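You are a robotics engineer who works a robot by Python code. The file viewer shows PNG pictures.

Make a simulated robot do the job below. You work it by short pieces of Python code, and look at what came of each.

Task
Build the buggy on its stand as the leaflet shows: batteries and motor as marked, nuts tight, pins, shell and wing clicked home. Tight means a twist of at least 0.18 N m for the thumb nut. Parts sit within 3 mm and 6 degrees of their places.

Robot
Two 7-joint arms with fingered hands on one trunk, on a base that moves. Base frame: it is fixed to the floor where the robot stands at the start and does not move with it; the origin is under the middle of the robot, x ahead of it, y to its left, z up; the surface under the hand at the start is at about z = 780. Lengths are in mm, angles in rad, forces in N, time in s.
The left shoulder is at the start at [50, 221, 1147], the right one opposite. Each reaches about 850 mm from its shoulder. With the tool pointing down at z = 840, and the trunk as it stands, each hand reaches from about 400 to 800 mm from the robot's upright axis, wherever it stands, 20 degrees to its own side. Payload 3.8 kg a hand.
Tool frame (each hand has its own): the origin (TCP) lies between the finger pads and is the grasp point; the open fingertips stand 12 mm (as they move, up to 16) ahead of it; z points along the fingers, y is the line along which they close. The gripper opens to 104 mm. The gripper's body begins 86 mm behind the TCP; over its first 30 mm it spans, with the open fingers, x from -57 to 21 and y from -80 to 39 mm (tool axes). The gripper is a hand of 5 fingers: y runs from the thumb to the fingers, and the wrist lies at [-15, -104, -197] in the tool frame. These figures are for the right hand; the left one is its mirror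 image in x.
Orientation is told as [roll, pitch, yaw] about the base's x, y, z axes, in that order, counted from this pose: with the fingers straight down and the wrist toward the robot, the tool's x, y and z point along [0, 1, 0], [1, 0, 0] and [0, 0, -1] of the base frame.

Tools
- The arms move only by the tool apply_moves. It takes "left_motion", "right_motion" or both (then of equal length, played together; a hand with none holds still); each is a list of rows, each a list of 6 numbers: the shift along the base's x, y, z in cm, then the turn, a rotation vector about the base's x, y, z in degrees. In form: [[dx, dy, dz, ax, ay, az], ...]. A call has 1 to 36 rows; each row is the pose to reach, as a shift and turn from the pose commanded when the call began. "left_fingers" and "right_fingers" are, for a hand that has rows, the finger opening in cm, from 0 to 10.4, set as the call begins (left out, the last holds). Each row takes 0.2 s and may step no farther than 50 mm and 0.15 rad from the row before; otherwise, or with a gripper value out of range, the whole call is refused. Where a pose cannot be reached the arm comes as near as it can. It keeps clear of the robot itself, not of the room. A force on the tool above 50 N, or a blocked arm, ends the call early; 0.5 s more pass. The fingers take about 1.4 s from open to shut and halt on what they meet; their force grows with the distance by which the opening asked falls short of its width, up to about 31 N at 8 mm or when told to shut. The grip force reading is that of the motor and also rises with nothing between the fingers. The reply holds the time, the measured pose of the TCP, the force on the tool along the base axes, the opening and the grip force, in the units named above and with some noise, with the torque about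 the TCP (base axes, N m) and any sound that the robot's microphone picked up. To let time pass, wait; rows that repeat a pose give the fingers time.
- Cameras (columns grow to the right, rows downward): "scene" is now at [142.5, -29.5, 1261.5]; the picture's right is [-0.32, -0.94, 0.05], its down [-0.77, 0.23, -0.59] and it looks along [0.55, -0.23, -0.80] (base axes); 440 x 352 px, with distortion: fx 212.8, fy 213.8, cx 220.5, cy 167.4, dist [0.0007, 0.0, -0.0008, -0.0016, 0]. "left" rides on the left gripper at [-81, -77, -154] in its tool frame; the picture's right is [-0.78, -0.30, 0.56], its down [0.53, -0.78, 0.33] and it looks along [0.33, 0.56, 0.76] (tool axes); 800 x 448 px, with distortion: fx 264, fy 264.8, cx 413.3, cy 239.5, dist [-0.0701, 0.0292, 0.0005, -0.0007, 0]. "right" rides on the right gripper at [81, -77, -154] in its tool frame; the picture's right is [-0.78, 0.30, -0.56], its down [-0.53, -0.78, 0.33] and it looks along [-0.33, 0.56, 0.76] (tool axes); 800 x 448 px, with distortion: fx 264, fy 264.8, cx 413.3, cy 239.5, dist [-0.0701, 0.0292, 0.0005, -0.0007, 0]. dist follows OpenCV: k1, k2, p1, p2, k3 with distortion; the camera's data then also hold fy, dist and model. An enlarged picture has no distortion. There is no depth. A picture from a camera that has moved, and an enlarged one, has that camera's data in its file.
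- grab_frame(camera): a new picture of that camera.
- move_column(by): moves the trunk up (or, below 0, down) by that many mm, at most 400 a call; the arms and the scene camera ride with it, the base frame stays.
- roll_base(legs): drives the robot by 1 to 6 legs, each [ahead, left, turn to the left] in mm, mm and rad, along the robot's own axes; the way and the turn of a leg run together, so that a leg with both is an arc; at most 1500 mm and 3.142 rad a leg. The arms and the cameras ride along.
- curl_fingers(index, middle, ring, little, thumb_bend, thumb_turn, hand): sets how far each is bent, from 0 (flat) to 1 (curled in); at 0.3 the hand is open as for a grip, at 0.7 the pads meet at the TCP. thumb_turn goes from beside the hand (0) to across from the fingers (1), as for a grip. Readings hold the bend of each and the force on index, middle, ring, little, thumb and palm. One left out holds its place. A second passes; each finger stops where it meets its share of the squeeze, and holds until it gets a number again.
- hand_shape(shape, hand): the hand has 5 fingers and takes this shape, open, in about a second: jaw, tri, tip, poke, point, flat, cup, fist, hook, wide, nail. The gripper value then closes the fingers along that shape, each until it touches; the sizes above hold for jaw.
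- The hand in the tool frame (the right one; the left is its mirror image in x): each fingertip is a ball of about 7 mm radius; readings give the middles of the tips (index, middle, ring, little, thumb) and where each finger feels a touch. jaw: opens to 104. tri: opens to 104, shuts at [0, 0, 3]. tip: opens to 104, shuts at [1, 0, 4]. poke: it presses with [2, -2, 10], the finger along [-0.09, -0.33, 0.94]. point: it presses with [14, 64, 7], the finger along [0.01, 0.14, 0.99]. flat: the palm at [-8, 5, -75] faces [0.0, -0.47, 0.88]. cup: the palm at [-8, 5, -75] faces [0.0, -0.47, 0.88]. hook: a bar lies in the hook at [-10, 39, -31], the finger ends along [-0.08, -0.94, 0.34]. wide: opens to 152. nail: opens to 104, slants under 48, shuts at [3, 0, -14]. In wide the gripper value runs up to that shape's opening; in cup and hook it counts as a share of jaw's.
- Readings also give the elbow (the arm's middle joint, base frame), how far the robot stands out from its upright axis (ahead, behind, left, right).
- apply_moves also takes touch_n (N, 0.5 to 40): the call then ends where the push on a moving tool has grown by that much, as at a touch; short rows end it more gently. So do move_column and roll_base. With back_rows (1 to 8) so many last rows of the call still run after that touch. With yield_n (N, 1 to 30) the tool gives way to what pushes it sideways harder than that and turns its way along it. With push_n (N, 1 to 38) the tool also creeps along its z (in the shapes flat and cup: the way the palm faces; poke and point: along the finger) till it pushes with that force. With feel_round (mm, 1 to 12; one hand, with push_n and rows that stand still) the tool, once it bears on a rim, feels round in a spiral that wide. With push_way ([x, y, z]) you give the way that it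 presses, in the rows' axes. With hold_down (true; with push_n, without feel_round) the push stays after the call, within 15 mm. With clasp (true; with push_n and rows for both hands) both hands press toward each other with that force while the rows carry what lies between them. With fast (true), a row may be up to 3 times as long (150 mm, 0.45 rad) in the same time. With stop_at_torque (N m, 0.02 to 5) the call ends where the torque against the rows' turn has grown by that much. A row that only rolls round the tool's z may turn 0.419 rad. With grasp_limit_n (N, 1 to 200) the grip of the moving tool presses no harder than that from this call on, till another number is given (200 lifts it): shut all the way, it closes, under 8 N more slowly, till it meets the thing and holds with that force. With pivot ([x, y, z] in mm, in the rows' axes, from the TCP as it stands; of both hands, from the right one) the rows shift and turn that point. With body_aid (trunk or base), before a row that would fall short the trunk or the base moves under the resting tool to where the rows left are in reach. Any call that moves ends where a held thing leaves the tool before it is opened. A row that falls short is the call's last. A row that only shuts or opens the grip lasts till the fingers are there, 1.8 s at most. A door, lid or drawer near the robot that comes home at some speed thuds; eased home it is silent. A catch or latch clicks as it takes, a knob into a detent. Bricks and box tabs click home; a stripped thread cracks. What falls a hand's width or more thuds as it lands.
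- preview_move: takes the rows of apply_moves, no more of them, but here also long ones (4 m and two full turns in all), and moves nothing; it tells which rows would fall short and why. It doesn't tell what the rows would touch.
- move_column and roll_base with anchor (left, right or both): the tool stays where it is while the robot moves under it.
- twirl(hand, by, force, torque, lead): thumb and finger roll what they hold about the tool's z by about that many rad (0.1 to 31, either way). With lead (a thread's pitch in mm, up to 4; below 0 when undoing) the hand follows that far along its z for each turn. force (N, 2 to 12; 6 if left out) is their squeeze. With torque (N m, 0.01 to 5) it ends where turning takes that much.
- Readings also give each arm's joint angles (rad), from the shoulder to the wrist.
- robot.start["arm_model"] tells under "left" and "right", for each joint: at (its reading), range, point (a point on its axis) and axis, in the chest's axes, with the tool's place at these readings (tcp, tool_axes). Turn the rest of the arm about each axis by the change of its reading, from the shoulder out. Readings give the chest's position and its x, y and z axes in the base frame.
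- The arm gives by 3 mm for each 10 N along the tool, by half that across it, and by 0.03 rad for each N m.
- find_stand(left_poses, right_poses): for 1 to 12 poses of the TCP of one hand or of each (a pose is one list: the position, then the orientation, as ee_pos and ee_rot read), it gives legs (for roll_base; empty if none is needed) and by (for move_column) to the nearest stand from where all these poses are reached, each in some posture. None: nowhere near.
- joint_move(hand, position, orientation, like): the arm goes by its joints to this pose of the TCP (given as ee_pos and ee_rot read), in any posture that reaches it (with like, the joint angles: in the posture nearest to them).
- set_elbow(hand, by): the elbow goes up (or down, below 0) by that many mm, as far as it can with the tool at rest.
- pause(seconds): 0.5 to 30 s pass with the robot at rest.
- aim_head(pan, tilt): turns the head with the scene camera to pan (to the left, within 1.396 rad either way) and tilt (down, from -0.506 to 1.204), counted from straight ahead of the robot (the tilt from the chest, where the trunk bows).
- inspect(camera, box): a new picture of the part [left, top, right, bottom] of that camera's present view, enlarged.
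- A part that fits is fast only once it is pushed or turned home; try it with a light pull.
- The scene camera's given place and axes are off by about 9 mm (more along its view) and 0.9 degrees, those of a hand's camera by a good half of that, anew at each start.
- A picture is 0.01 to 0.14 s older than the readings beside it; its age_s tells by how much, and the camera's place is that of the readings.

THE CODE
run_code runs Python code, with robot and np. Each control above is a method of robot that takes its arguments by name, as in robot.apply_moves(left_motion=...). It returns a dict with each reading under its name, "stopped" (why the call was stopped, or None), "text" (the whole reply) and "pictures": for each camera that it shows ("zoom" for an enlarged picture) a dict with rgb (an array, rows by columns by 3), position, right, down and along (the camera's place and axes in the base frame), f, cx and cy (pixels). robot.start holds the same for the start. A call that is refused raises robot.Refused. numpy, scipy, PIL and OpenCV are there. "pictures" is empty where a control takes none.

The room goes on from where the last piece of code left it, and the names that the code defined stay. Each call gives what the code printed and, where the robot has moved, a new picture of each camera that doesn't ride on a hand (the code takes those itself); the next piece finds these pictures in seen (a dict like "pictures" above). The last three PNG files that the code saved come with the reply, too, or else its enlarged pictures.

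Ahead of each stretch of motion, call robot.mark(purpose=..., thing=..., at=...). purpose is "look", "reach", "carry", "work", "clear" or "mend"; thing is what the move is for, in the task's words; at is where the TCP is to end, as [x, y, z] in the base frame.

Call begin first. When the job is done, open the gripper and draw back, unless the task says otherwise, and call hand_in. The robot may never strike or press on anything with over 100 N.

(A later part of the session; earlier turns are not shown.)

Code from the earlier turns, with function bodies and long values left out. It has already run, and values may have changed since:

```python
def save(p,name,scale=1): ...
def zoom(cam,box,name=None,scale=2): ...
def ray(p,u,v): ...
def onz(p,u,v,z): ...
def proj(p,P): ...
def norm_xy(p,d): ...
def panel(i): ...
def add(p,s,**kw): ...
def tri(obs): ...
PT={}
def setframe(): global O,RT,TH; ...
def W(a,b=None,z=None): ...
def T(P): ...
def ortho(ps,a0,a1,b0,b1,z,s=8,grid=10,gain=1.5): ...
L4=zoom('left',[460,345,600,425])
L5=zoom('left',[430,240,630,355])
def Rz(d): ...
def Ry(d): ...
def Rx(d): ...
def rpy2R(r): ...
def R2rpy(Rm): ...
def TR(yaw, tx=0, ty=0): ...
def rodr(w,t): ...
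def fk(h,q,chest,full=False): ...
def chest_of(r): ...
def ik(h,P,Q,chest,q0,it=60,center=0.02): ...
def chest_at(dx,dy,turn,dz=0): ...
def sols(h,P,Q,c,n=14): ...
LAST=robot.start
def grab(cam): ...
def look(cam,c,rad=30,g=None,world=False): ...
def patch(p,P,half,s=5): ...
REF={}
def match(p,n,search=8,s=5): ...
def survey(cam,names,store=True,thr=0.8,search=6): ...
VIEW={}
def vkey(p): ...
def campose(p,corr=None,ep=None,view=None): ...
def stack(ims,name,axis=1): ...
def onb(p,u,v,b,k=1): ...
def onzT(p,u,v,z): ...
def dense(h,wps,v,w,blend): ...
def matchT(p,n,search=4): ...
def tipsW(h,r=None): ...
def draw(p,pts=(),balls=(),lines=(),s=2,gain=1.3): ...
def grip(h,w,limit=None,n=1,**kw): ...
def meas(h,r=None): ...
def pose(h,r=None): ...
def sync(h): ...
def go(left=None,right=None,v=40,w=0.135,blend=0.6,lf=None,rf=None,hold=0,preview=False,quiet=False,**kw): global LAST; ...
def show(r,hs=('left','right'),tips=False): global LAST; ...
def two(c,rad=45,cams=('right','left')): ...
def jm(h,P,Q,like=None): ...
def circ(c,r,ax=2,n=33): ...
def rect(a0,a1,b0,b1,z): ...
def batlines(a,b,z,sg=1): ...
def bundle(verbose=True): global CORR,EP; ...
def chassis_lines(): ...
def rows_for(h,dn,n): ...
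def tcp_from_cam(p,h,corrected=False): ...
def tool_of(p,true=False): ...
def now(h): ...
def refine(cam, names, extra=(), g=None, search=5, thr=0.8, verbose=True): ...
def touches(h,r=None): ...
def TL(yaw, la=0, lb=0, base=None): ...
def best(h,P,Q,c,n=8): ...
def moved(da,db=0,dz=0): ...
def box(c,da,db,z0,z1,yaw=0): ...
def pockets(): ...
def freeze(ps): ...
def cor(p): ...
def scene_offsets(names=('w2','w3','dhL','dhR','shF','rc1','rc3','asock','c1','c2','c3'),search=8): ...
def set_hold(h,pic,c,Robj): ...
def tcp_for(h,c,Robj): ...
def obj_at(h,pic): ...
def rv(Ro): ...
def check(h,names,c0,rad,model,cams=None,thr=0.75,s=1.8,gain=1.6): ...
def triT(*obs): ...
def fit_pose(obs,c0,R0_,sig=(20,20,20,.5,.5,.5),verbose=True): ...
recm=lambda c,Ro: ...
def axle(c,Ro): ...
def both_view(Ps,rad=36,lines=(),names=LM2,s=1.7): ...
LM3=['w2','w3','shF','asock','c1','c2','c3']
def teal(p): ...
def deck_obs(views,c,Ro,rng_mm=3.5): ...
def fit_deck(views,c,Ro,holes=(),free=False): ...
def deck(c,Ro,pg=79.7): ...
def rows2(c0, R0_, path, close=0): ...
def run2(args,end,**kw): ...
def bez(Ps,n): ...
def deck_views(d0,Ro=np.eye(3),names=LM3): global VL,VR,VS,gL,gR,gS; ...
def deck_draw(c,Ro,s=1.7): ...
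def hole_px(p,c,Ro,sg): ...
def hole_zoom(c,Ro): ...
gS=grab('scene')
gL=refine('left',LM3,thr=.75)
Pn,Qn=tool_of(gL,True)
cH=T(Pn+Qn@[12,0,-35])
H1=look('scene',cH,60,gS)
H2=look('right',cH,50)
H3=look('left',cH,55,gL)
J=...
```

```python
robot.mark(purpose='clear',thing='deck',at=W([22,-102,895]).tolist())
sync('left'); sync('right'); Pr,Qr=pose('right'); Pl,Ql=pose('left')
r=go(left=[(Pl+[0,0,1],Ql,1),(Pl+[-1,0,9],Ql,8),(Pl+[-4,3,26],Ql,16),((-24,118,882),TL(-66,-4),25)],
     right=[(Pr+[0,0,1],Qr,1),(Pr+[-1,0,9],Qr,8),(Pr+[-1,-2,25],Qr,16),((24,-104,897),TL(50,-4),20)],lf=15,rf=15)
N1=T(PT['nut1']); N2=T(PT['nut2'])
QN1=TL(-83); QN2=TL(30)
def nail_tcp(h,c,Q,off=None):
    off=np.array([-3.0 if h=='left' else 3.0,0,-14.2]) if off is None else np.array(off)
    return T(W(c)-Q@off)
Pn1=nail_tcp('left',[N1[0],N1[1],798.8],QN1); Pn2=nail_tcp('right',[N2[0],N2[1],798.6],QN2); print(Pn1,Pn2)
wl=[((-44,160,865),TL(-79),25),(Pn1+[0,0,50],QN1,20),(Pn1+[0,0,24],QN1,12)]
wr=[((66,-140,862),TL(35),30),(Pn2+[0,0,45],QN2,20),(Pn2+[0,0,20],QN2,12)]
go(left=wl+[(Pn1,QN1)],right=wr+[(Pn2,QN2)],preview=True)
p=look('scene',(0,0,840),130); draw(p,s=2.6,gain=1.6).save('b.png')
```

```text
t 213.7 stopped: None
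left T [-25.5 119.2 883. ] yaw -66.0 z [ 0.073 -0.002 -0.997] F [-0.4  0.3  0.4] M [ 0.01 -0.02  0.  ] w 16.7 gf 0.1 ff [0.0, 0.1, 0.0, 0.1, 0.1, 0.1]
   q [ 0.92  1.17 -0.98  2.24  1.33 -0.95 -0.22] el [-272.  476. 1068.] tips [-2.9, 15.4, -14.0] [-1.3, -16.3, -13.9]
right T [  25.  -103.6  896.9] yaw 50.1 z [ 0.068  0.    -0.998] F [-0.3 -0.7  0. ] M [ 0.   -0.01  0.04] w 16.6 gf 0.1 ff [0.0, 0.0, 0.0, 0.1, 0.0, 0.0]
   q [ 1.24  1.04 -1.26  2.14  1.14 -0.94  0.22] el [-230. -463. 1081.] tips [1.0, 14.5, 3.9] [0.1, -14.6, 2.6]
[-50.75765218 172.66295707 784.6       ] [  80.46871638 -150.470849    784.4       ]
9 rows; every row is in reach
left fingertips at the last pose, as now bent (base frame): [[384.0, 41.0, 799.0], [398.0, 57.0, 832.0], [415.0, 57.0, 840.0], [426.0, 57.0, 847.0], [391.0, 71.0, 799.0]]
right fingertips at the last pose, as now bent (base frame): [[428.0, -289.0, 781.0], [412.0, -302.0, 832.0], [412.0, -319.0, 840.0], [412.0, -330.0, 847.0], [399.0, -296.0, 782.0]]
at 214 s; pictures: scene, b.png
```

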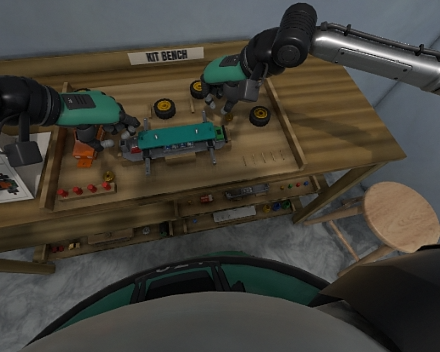

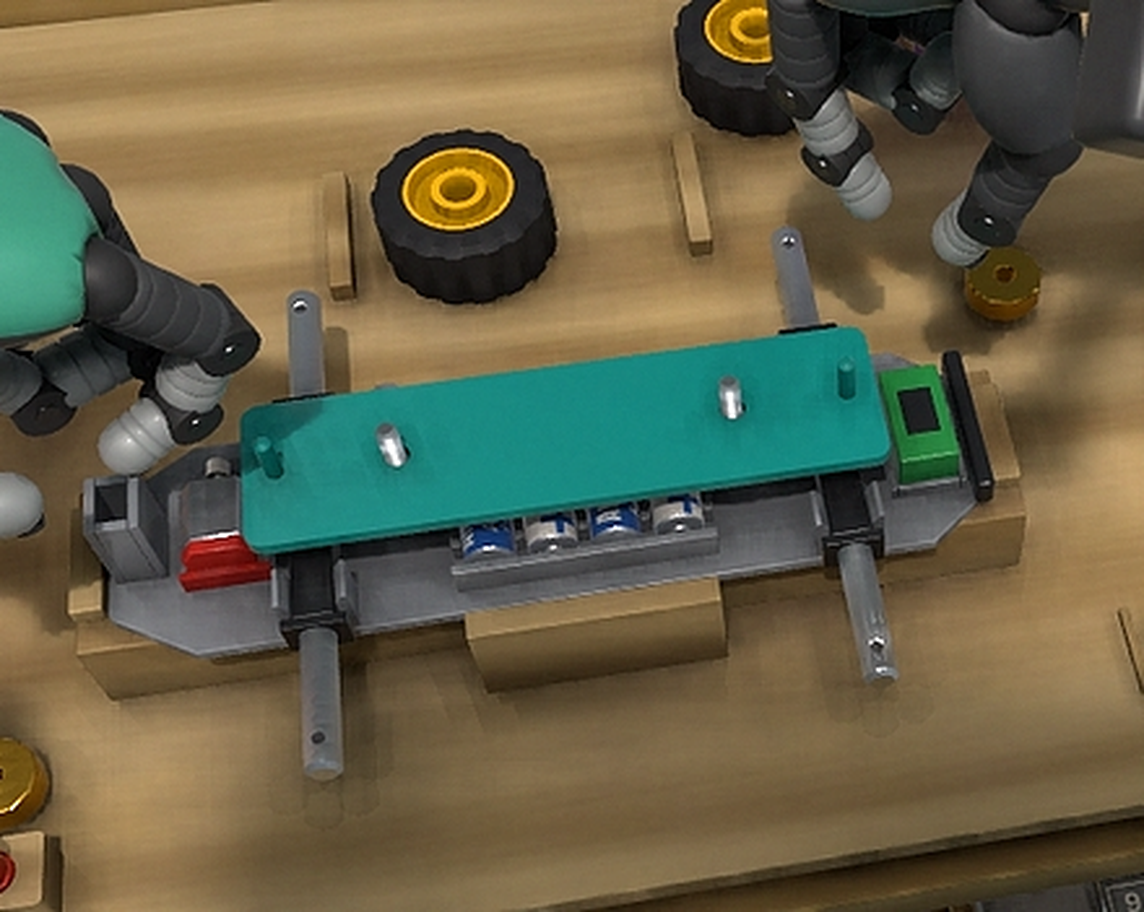

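```python
robot.mark(purpose='reach',thing='thumb nuts',at=W(Pn2).tolist())
r=robot.hand_shape(shape='nail',hand='right'); show(r,['right'])
r=go(left=wl,right=wr,lf=34,rf=34)
print(LAST['left_fingertips'],LAST['right_fingertips'])
def nut(c,Ro=np.eye(3),H=11.0,ph=0):
    f=lambda X:W(np.array(c)+np.array(X,float)@Ro.T); t=np.linspace(0,2*np.pi,13)+ph; t2=np.linspace(0,2*np.pi,25)
    return [f(np.c_[12.3*np.cos(t),12.3*np.sin(t),z+0*t]) for z in (0,-H)]+[f(np.c_[3.8*np.cos(t2),3.8*np.sin(t2),0*t2])]
LM4=['w2','w3','shF','asock','c1','c2','c3','nut1','nut2']
print([n for n in LM4 if n in REF])
LM4=[n for n in LM4 if n in REF]
lsn=nut(N1)+nut(N2)
G=both_view([N2+[0,0,10],N1+[0,0,10]],50,lsn,LM4)
Cs=look('scene',N1+[10,-10,15],60); draw(Cs,lines=lsn,s=2.6,gain=1.6).save('b.png')
```

```text
t 214.6 stopped: None
right T [  24.8 -103.4  896.9] yaw 50.1 z [ 0.068  0.    -0.998] F [-0.6  0.1  0.2] M [ 0.   -0.01  0.  ] w 94.1 gf 0.0 ff [0.1, 0.0, 0.0, 0.0, 0.0, 0.0]
   q [ 1.24  1.04 -1.26  2.14  1.14 -0.94  0.22] el [-230. -463. 1081.] tips [-0.1, 54.0, 4.4] [0.0, -57.3, 1.8]
t 216.8 stopped: None
left T [-50.6 172.4 808. ] yaw -83.0 z [ 0.    -0.002 -1.   ] F [-0.2  0.3  0.4] M [0. 0. 0.] w 33.5 gf 0.1 ff [0.1, 0.0, 0.1, 0.1, 0.0, 0.0]
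   q [ 0.78  1.24 -1.    2.06  1.66 -0.94 -0.86] el [-296.  487. 1066.] tips [-2.2, 23.5, -12.8] [-2.2, -25.1, -15.2]
right T [  81.5 -148.6  803. ] yaw 30.4 z [-0.001  0.003 -1.   ] F [ 0.9 -0.   0.5] M [ 0.03  0.02 -0.03] w 34.2 gf 0.1 ff [0.2, 0.1, 0.0, 0.1, 0.1, 0.0]
   q [ 1.12  0.96 -1.32  1.87  0.91 -0.85  0.48] el [-228. -449. 1054.] tips [2.4, 24.1, -13.5] [2.5, -24.8, -15.1]
[[-2.2, 23.5, -12.8], [8.2, -3.7, -46.7], [25.3, -6.5, -55.5], [36.2, -8.4, -62.4], [-2.2, -25.1, -15.2]] [[2.4, 24.1, -13.5], [-9.3, -4.3, -46.8], [-24.9, -7.2, -55.7], [-35.9, -8.2, -62.5], [2.5, -24.8, -15.1]]
['w2', 'w3', 'shF', 'asock', 'c1', 'c2', 'c3']
right marks ['w2', 'w3'] corr [-0.1   0.18  0.02] [-0.2 -0.3  0.5] res 0.04 true tcp [  82.3 -148.7  803.6]
right pinch centre [  80.8 -146.8  817.9]
left marks ['w3', 'shF'] corr [ 0.08  1.16 -0.31] [-1.1  0.6  0.1] res 0.03 true tcp [-49.9 173.5 809.3]
left pinch centre [-52.2 174.  823.4]
at 217 s; pictures: scene, a.png, b.png
```

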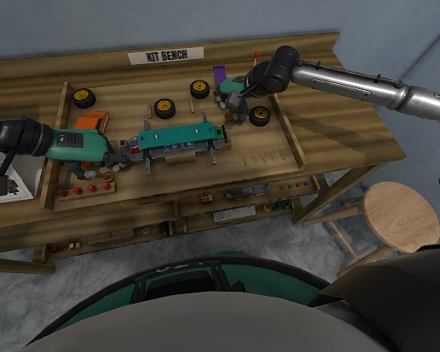

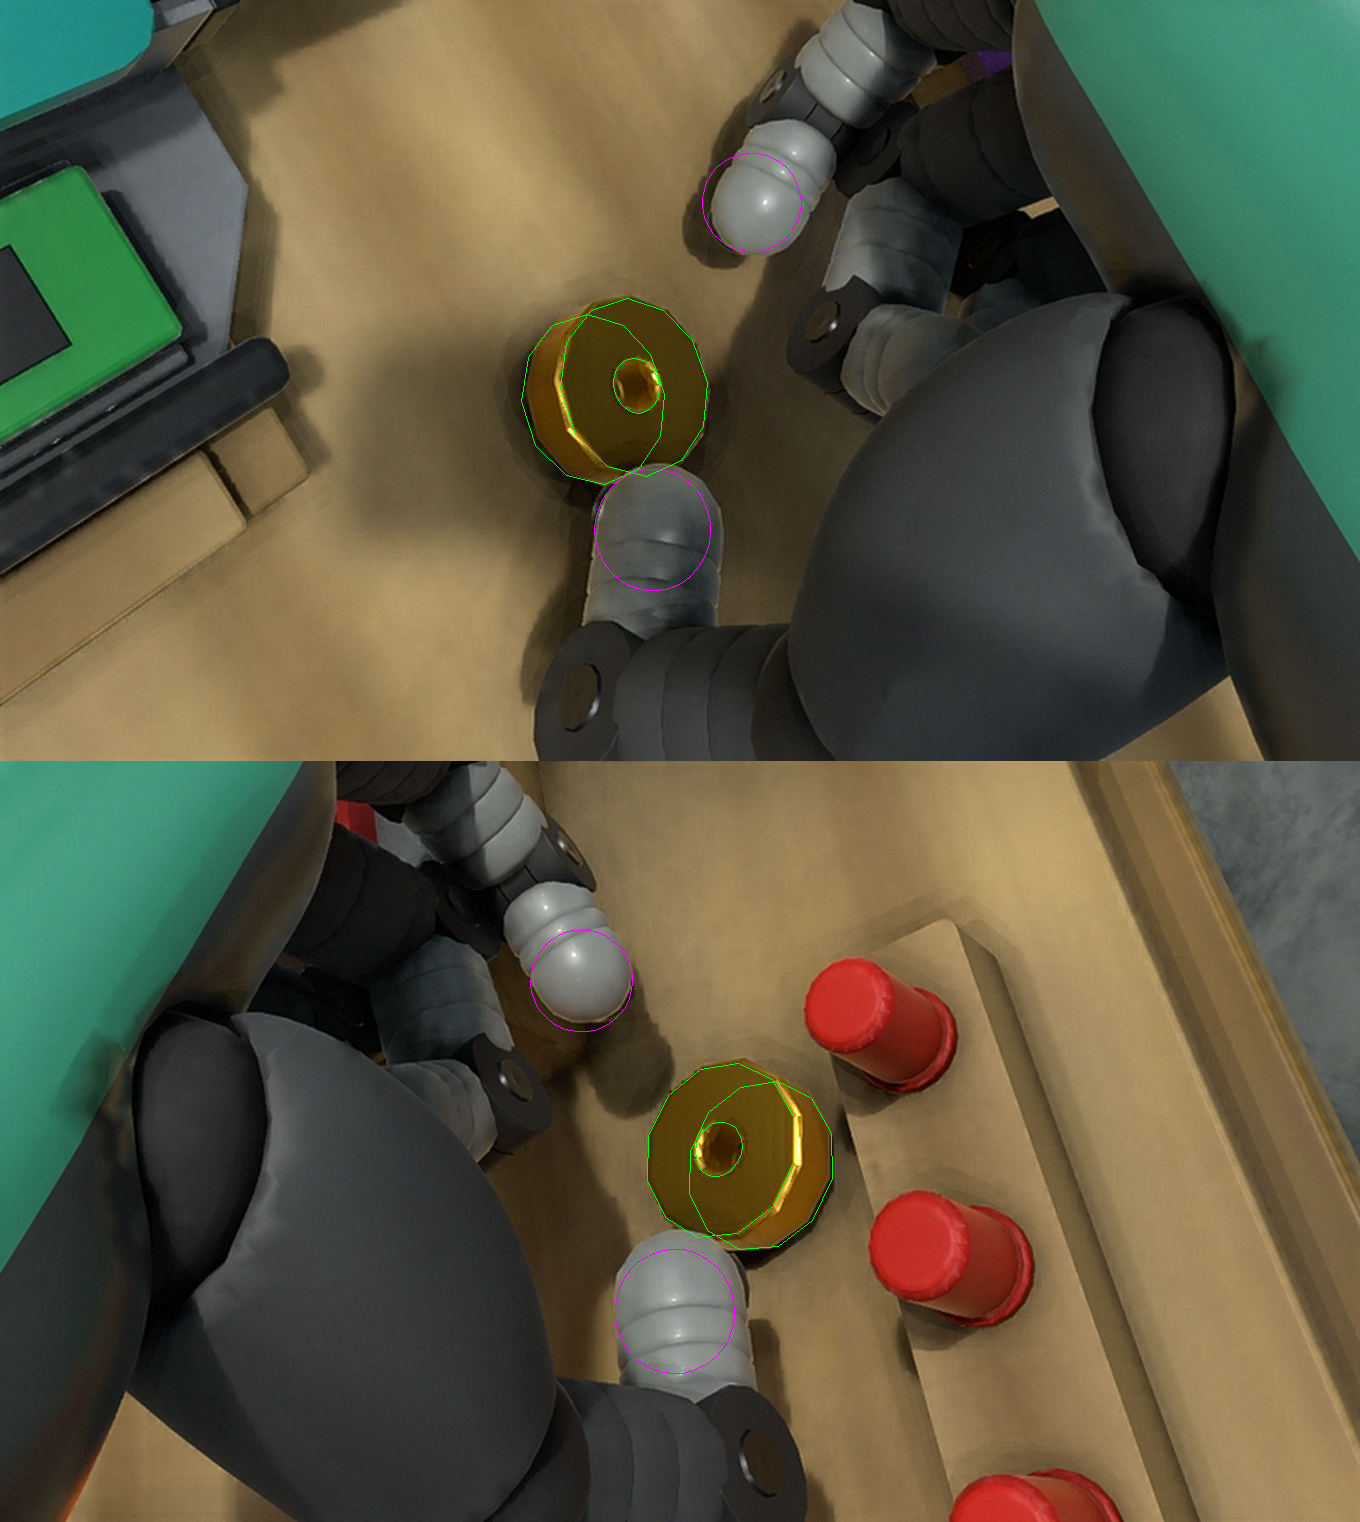

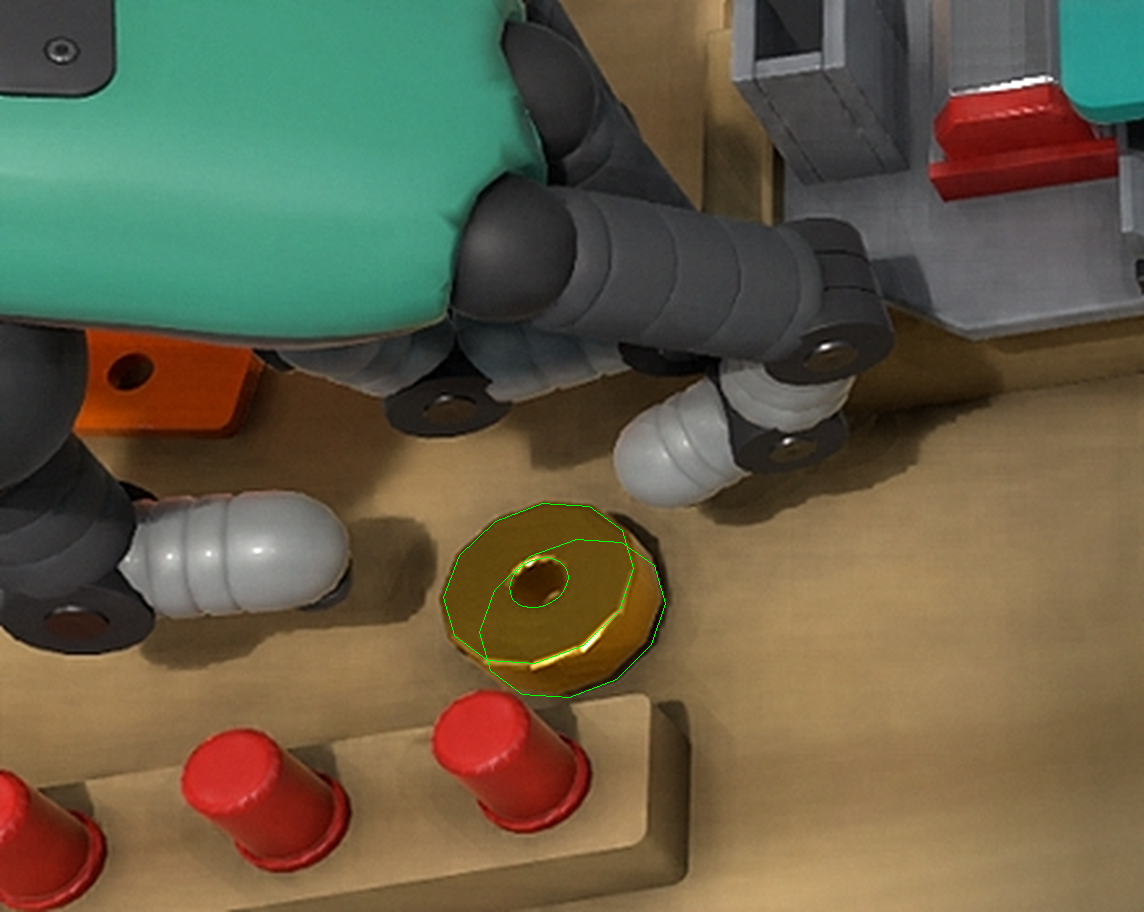

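```python
Pr,Qr=pose('right'); Pl,Ql=pose('left')
Pl2=Pl+[-1.2,-.7,-23.3]; Pr2=Pr+[-2.1,-.6,-17.8]
r=go(left=[(Pl2+[0,0,12],Ql,7),(Pl2,Ql,3.5)],right=[(Pr2+[0,0,9],Qr,5),(Pr2,Qr,2.7)],touch_n=2.5)
print(touches('left'),touches('right'))
G=both_view([N2+[0,0,0],N1+[0,0,0]],36,lsn,LM4)
Cs=look('scene',N1+[10,-10,5],60); draw(Cs,lines=lsn,s=2.6,gain=1.6).save('b.png')
```

```text
t 218.4 stopped: stopped in row 5 (left hand): the force on the tool changed by as much as was asked; the commanded pose now lies on the row's line, as far along as the tool got
left T [-51.9 171.4 795.8] yaw -82.9 z [ 0.002 -0.002 -1.   ] F [0.6 1.1 0.6] M [-0.01 -0.03  0.  ] w 33.5 gf 0.1 ff [0.0, 0.0, 0.5, 0.1, 0.0, 0.0]
   q [ 0.76  1.22 -1.02  2.05  1.64 -0.92 -0.87] el [-294.  482. 1061.] tips [-2.2, 23.5, -12.8] [-2.2, -25.1, -15.2]
right T [  80.  -149.6  795.4] yaw 30.4 z [-0.001  0.003 -1.   ] F [-0.2 -1.3 -0.2] M [-0.02  0.    0.02] w 34.3 gf 0.0 ff [0.1, 0.0, 0.0, 0.0, 0.0, 0.1]
   q [ 1.1   0.96 -1.32  1.87  0.9  -0.83  0.48] el [-227. -448. 1053.] tips [2.4, 24.1, -13.5] [2.5, -24.8, -15.1]
  > left_touch: [-, -, [29.7, 30.8, -30.1], -, -]
  > stopped in row 5 (left hand): the force on the tool changed by as much as was asked; the commanded pose now lies on the row's line, as far along as the tool got
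[None, None, [29.7, 30.8, -30.1], None, None] None
right marks ['w2', 'w3', 'c3'] corr [-2.17 -1.64  0.74] [-6.6  4.1  7. ] res 5.05 true tcp [  79.  -148.5  794.3]
right pinch centre [  77.5 -146.6  808.6]
left marks ['w3', 'shF'] corr [-1.89  0.36  0.69] [-1.2  0.9  0.7] res 0.09 true tcp [-50.7 172.6 796.9]
left pinch centre [-52.9 173.2 810.9]
at 218 s; pictures: scene, a.png, b.png
```

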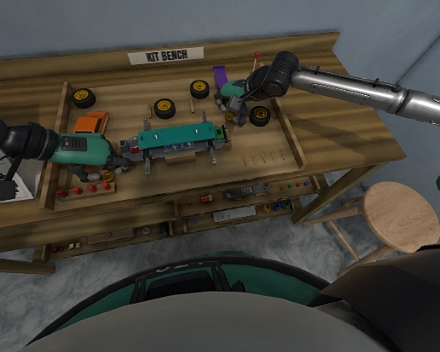

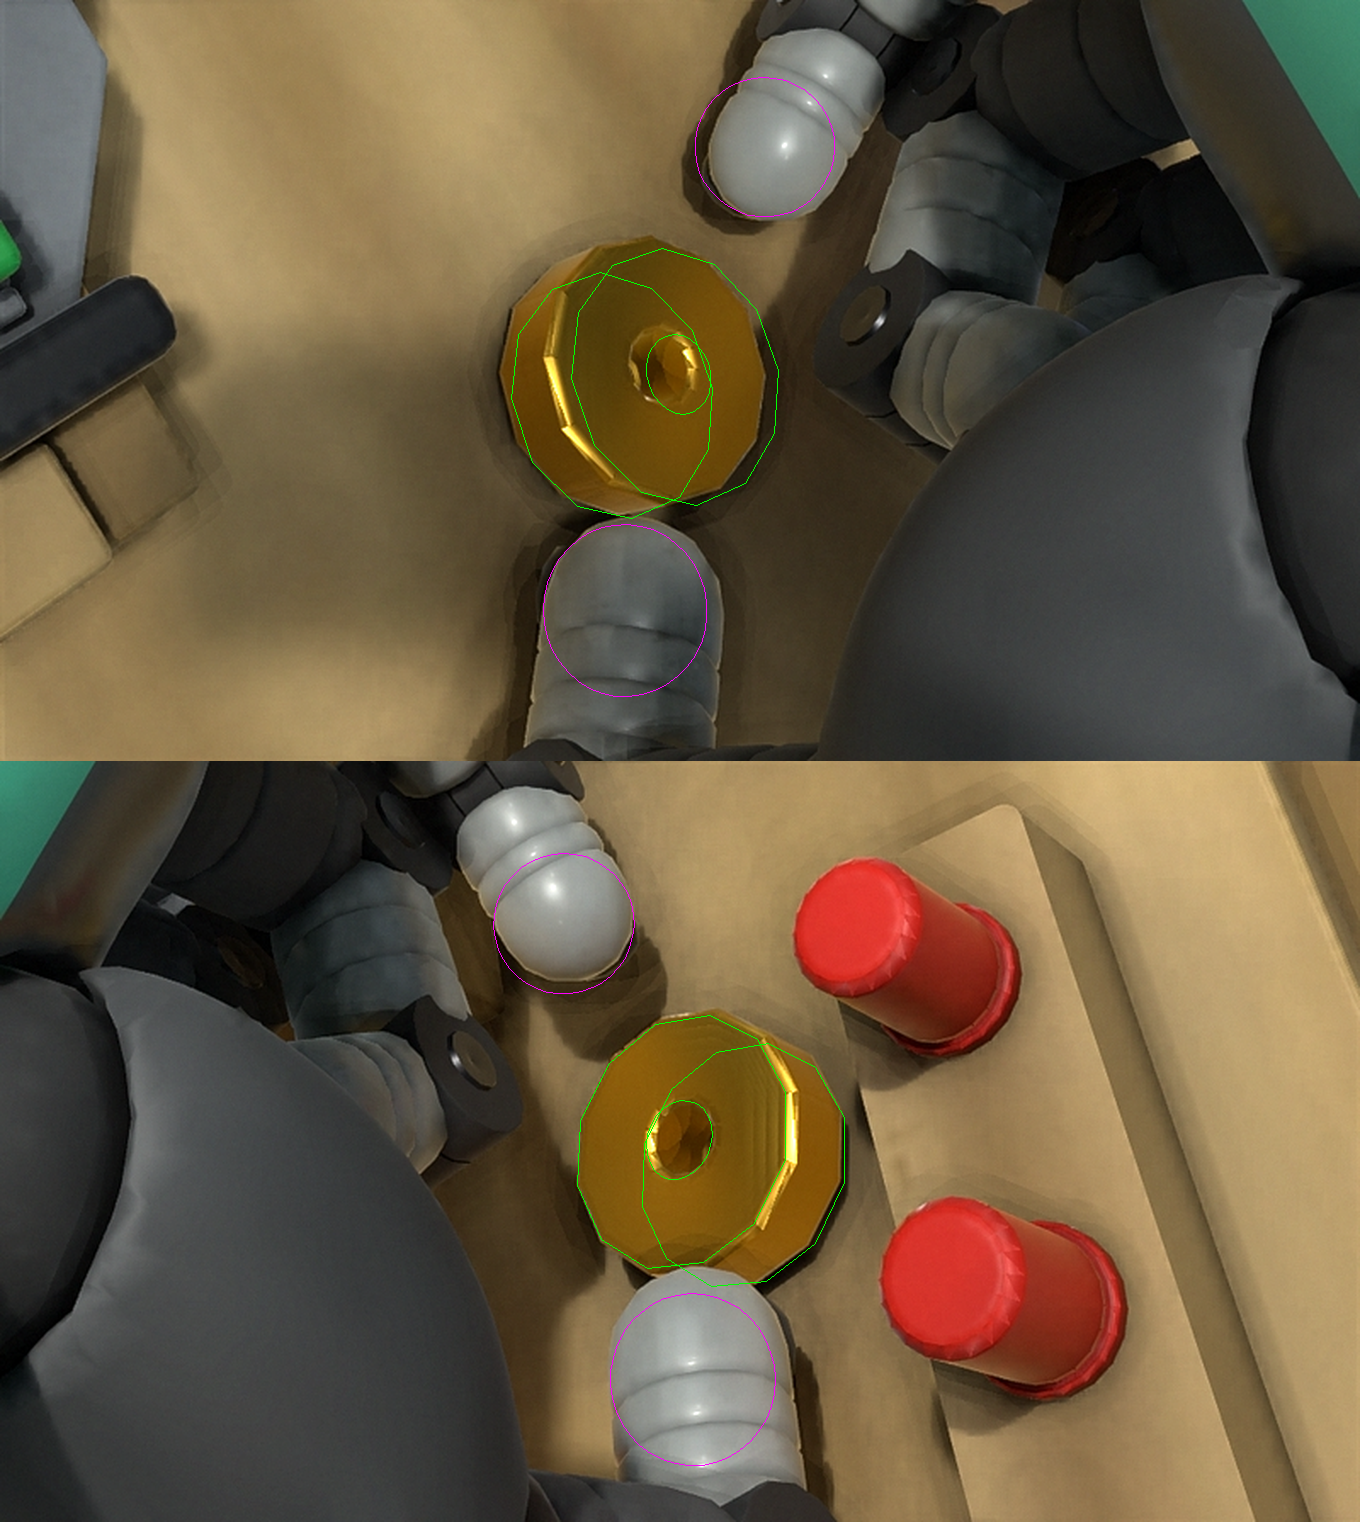

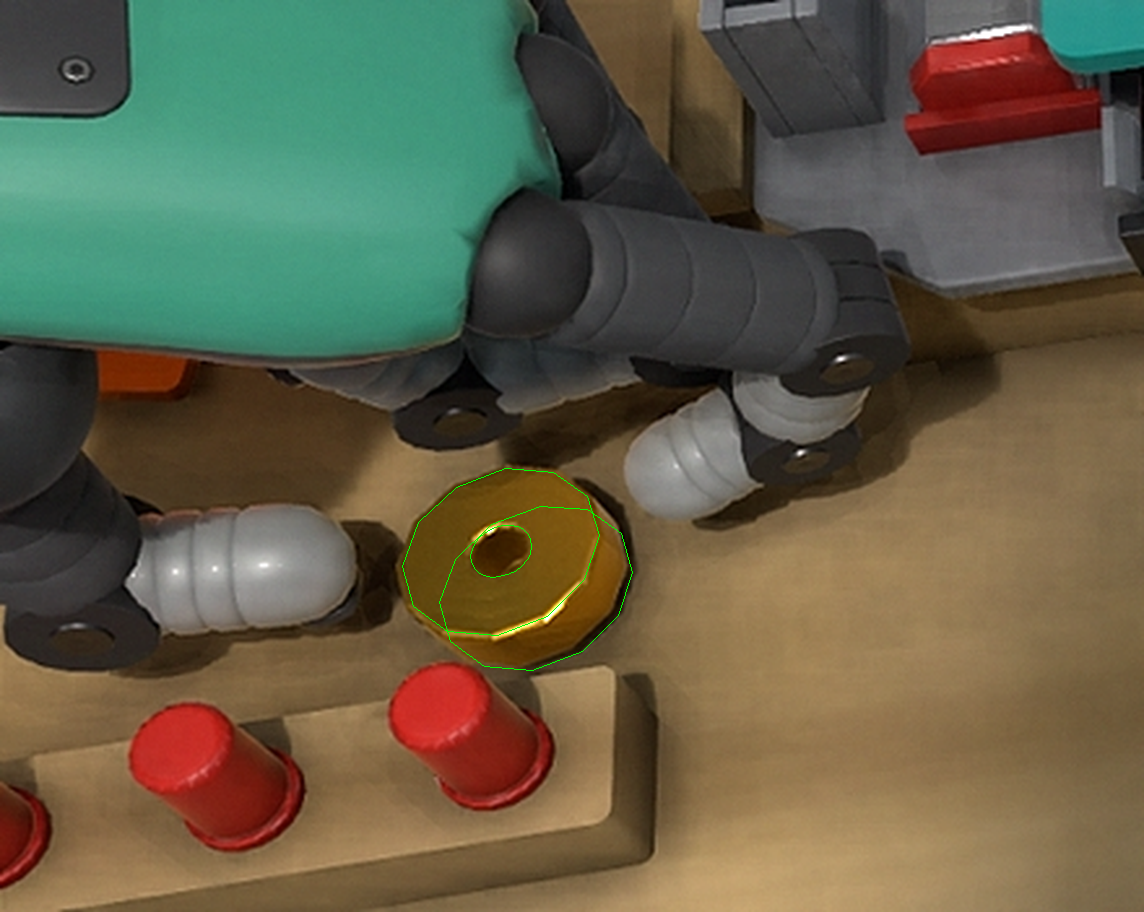

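```python
Pr,Qr=pose('right'); Pl,Ql=pose('left')
Ql2=TL(-80); Pl2=Pl+[-.5,4.4,-10.3]; Pr2=Pr+[0,0,-10.0]
r=go(left=[(Pl+[-.5,4.4,-1],Ql2,3),(Pl2,Ql2,2.5)],right=[(Pr2,Qr,2)],lf=37.5,touch_n=2.5,blend=.4)
print(touches('left'),touches('right'))
LM4=['w2','w3','shF','asock']
G=both_view([N2+[0,0,0],N1+[0,0,0]],36,lsn,LM4)
Cs=look('scene',N1+[10,-10,5],60); draw(Cs,lines=lsn,s=2.6,gain=1.6).save('b.png')
```

```text
t 219.9 stopped: stopped in row 5 (left hand): the force on the tool changed by as much as was asked; the commanded pose now lies on the row's line, as far along as the tool got
left T [-54.5 176.3 793. ] yaw -80.4 z [ 0.002 -0.002 -1.   ] F [-1.1  0.6 -0.2] M [-0.01 -0.   -0.01] w 37.2 gf 0.1 ff [0.0, 0.7, 0.1, 0.1, 0.1, 0.0]
   q [ 0.74  1.25 -1.02  2.06  1.62 -0.88 -0.84] el [-305.  488. 1066.] tips [-1.4, 26.1, -12.5] [-2.5, -26.0, -14.5]
right T [  79.1 -149.6  790.7] yaw 30.4 z [-0.001  0.003 -1.   ] F [-0.2 -0.7  0.2] M [-0.    0.01 -0.02] w 34.3 gf 0.0 ff [0.1, 0.0, 0.0, 0.0, 0.0, 0.1]
   q [ 1.1   0.96 -1.32  1.86  0.89 -0.82  0.48] el [-229. -446. 1051.] tips [2.4, 24.1, -13.5] [2.5, -24.8, -15.1]
  > left_touch: [-, [19.0, 34.4, -27.2], -, -, -]
  > stopped in row 5 (left hand): the force on the tool changed by as much as was asked; the commanded pose now lies on the row's line, as far along as the tool got
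[None, [19.0, 34.4, -27.2], None, None, None] None
right marks ['w2', 'w3'] corr [0.06 0.15 0.21] [-0.2 -0.2  0.6] res 0.04 true tcp [  79.5 -150.1  790.6]
right pinch centre [  78.  -148.3  804.9]
left marks ['w3', 'shF'] corr [-0.38  1.34  0.41] [-2.5  0.1 -1.1] res 0.05 true tcp [-52.8 177.  793.7]
left pinch centre [-54.8 176.6 807.2]
at 220 s; pictures: scene, a.png, b.png
```

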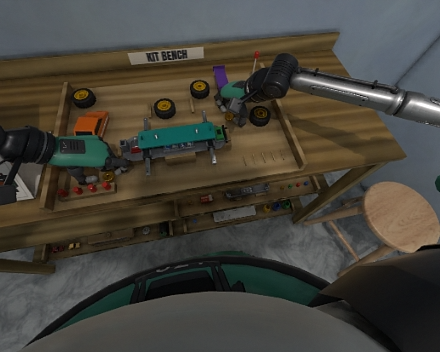

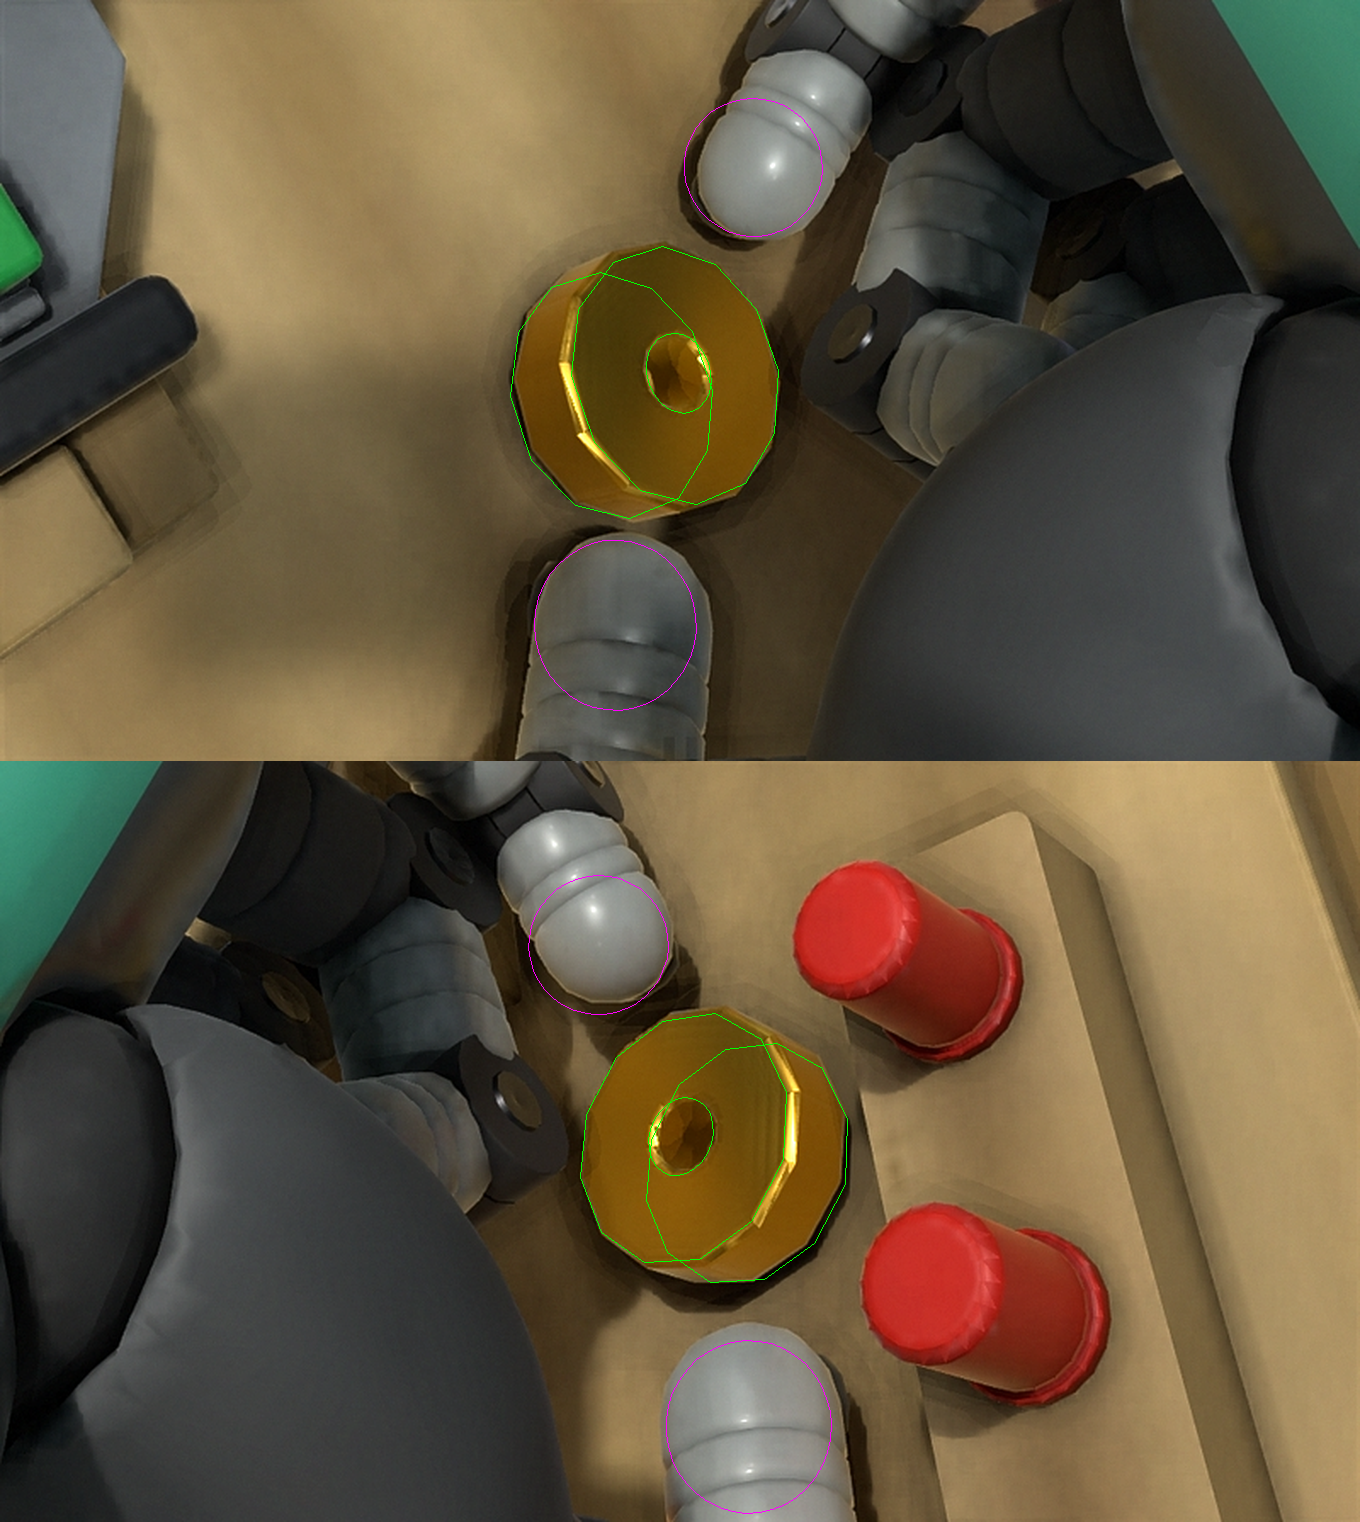

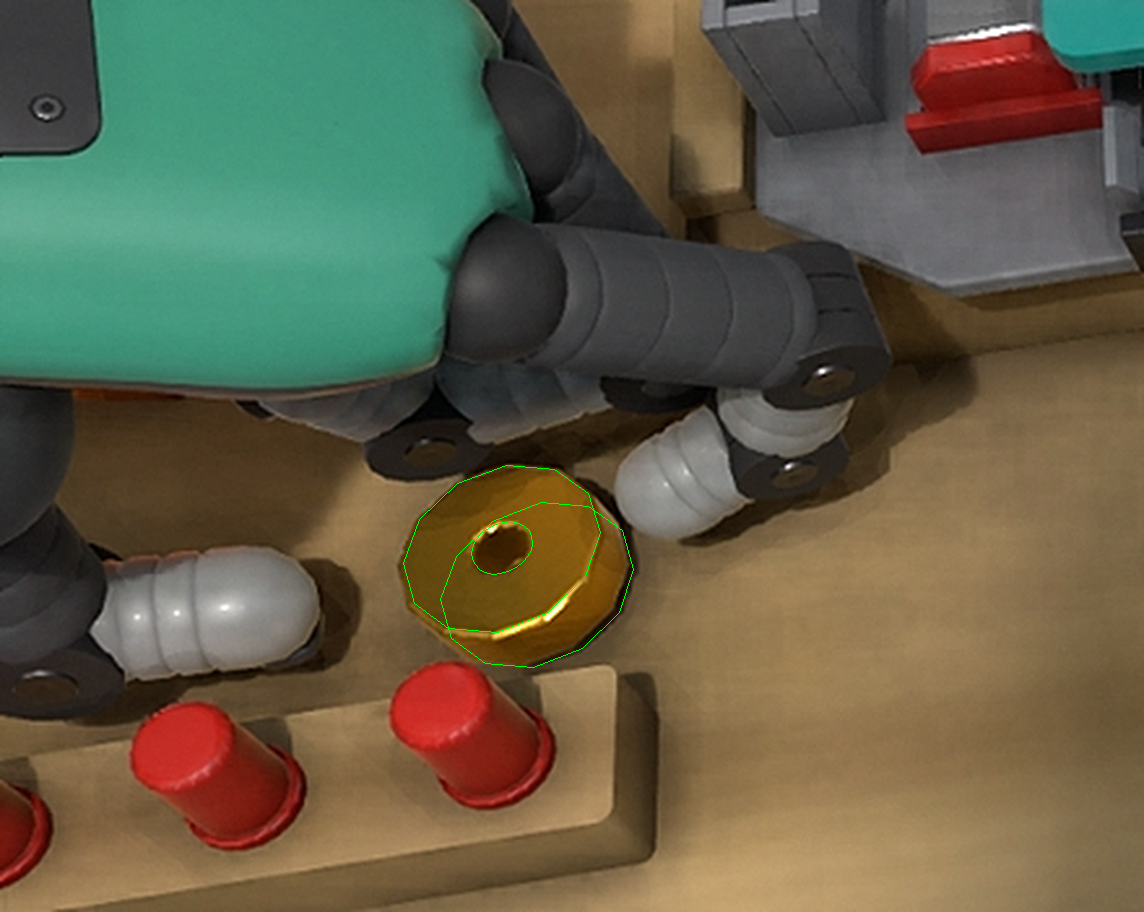

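```python
Pr,Qr=pose('right'); Pl,Ql=pose('left')
Ql2=TL(-80,0,3); off=np.array([-2,0,-13.5]); pc=T(W(Pl)+Ql@off)
Pa=T(W(pc+[0,4.2,0])-Ql2@off)
r=go(left=[(Pa+[0,0,-.5],Ql2,3),(Pa+[0,0,-7.6],Ql2,2)],right=[(Pr+[.7,.8,-4.7],Qr,1)],lf=45,touch_n=2.5,blend=.4)
print(touches('left'),touches('right'))
G=both_view([N2+[0,0,0],N1+[0,0,0]],36,lsn,LM4)
Cs=look('scene',N1+[10,-10,5],60); draw(Cs,lines=lsn,s=2.6,gain=1.6).save('b.png')
```

```text
t 221.9 stopped: stopped in row 7 (left hand): the force on the tool changed by as much as was asked; the commanded pose now lies on the row's line, as far along as the tool got
left T [-52.1 180.2 785.7] yaw -79.8 z [-0.004 -0.042 -0.999] F [0.6 0.9 1.8] M [ 0.03 -0.01  0.  ] w 44.6 gf 0.1 ff [0.0, 0.0, 0.0, 0.0, 1.2, 0.0]
   q [ 0.72  1.26 -1.01  2.03  1.7  -0.85 -0.91] el [-305.  487. 1066.] tips [-1.1, 30.2, -12.9] [-0.5, -29.6, -15.5]
right T [  79.7 -149.6  786.5] yaw 30.4 z [-0.001  0.003 -1.   ] F [-0.3 -0.3  0.3] M [ 0.03 -0.01  0.02] w 34.3 gf 0.0 ff [0.0, 0.1, 0.0, 0.0, 0.1, 0.1]
   q [ 1.09  0.96 -1.32  1.85  0.88 -0.82  0.48] el [-229. -447. 1046.] tips [2.4, 24.1, -13.5] [2.5, -24.8, -15.1]
  > left_touch: [-, -, -, -, [2.4, -25.1, -6.6]]
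  > stopped in row 7 (left hand): the force on the tool changed by as much as was asked; the commanded pose now lies on the row's line, as far along as the tool got
[None, None, None, None, [2.4, -25.1, -6.6]] None
right marks ['w2', 'w3'] corr [ 1.02  0.23 -1.5 ] [0.2 0.6 0.8] res 0.08 true tcp [  80.4 -148.9  786.6]
right pinch centre [  78.9 -147.   800.9]
left marks ['w2', 'w3'] corr [-0.36  1.3  -0.25] [-0.9 -0.3 -0.2] res 0.1 true tcp [-51.7 181.7 787. ]
left pinch centre [-52.4 181.9 801.2]
at 222 s; pictures: scene, a.png, b.png
```

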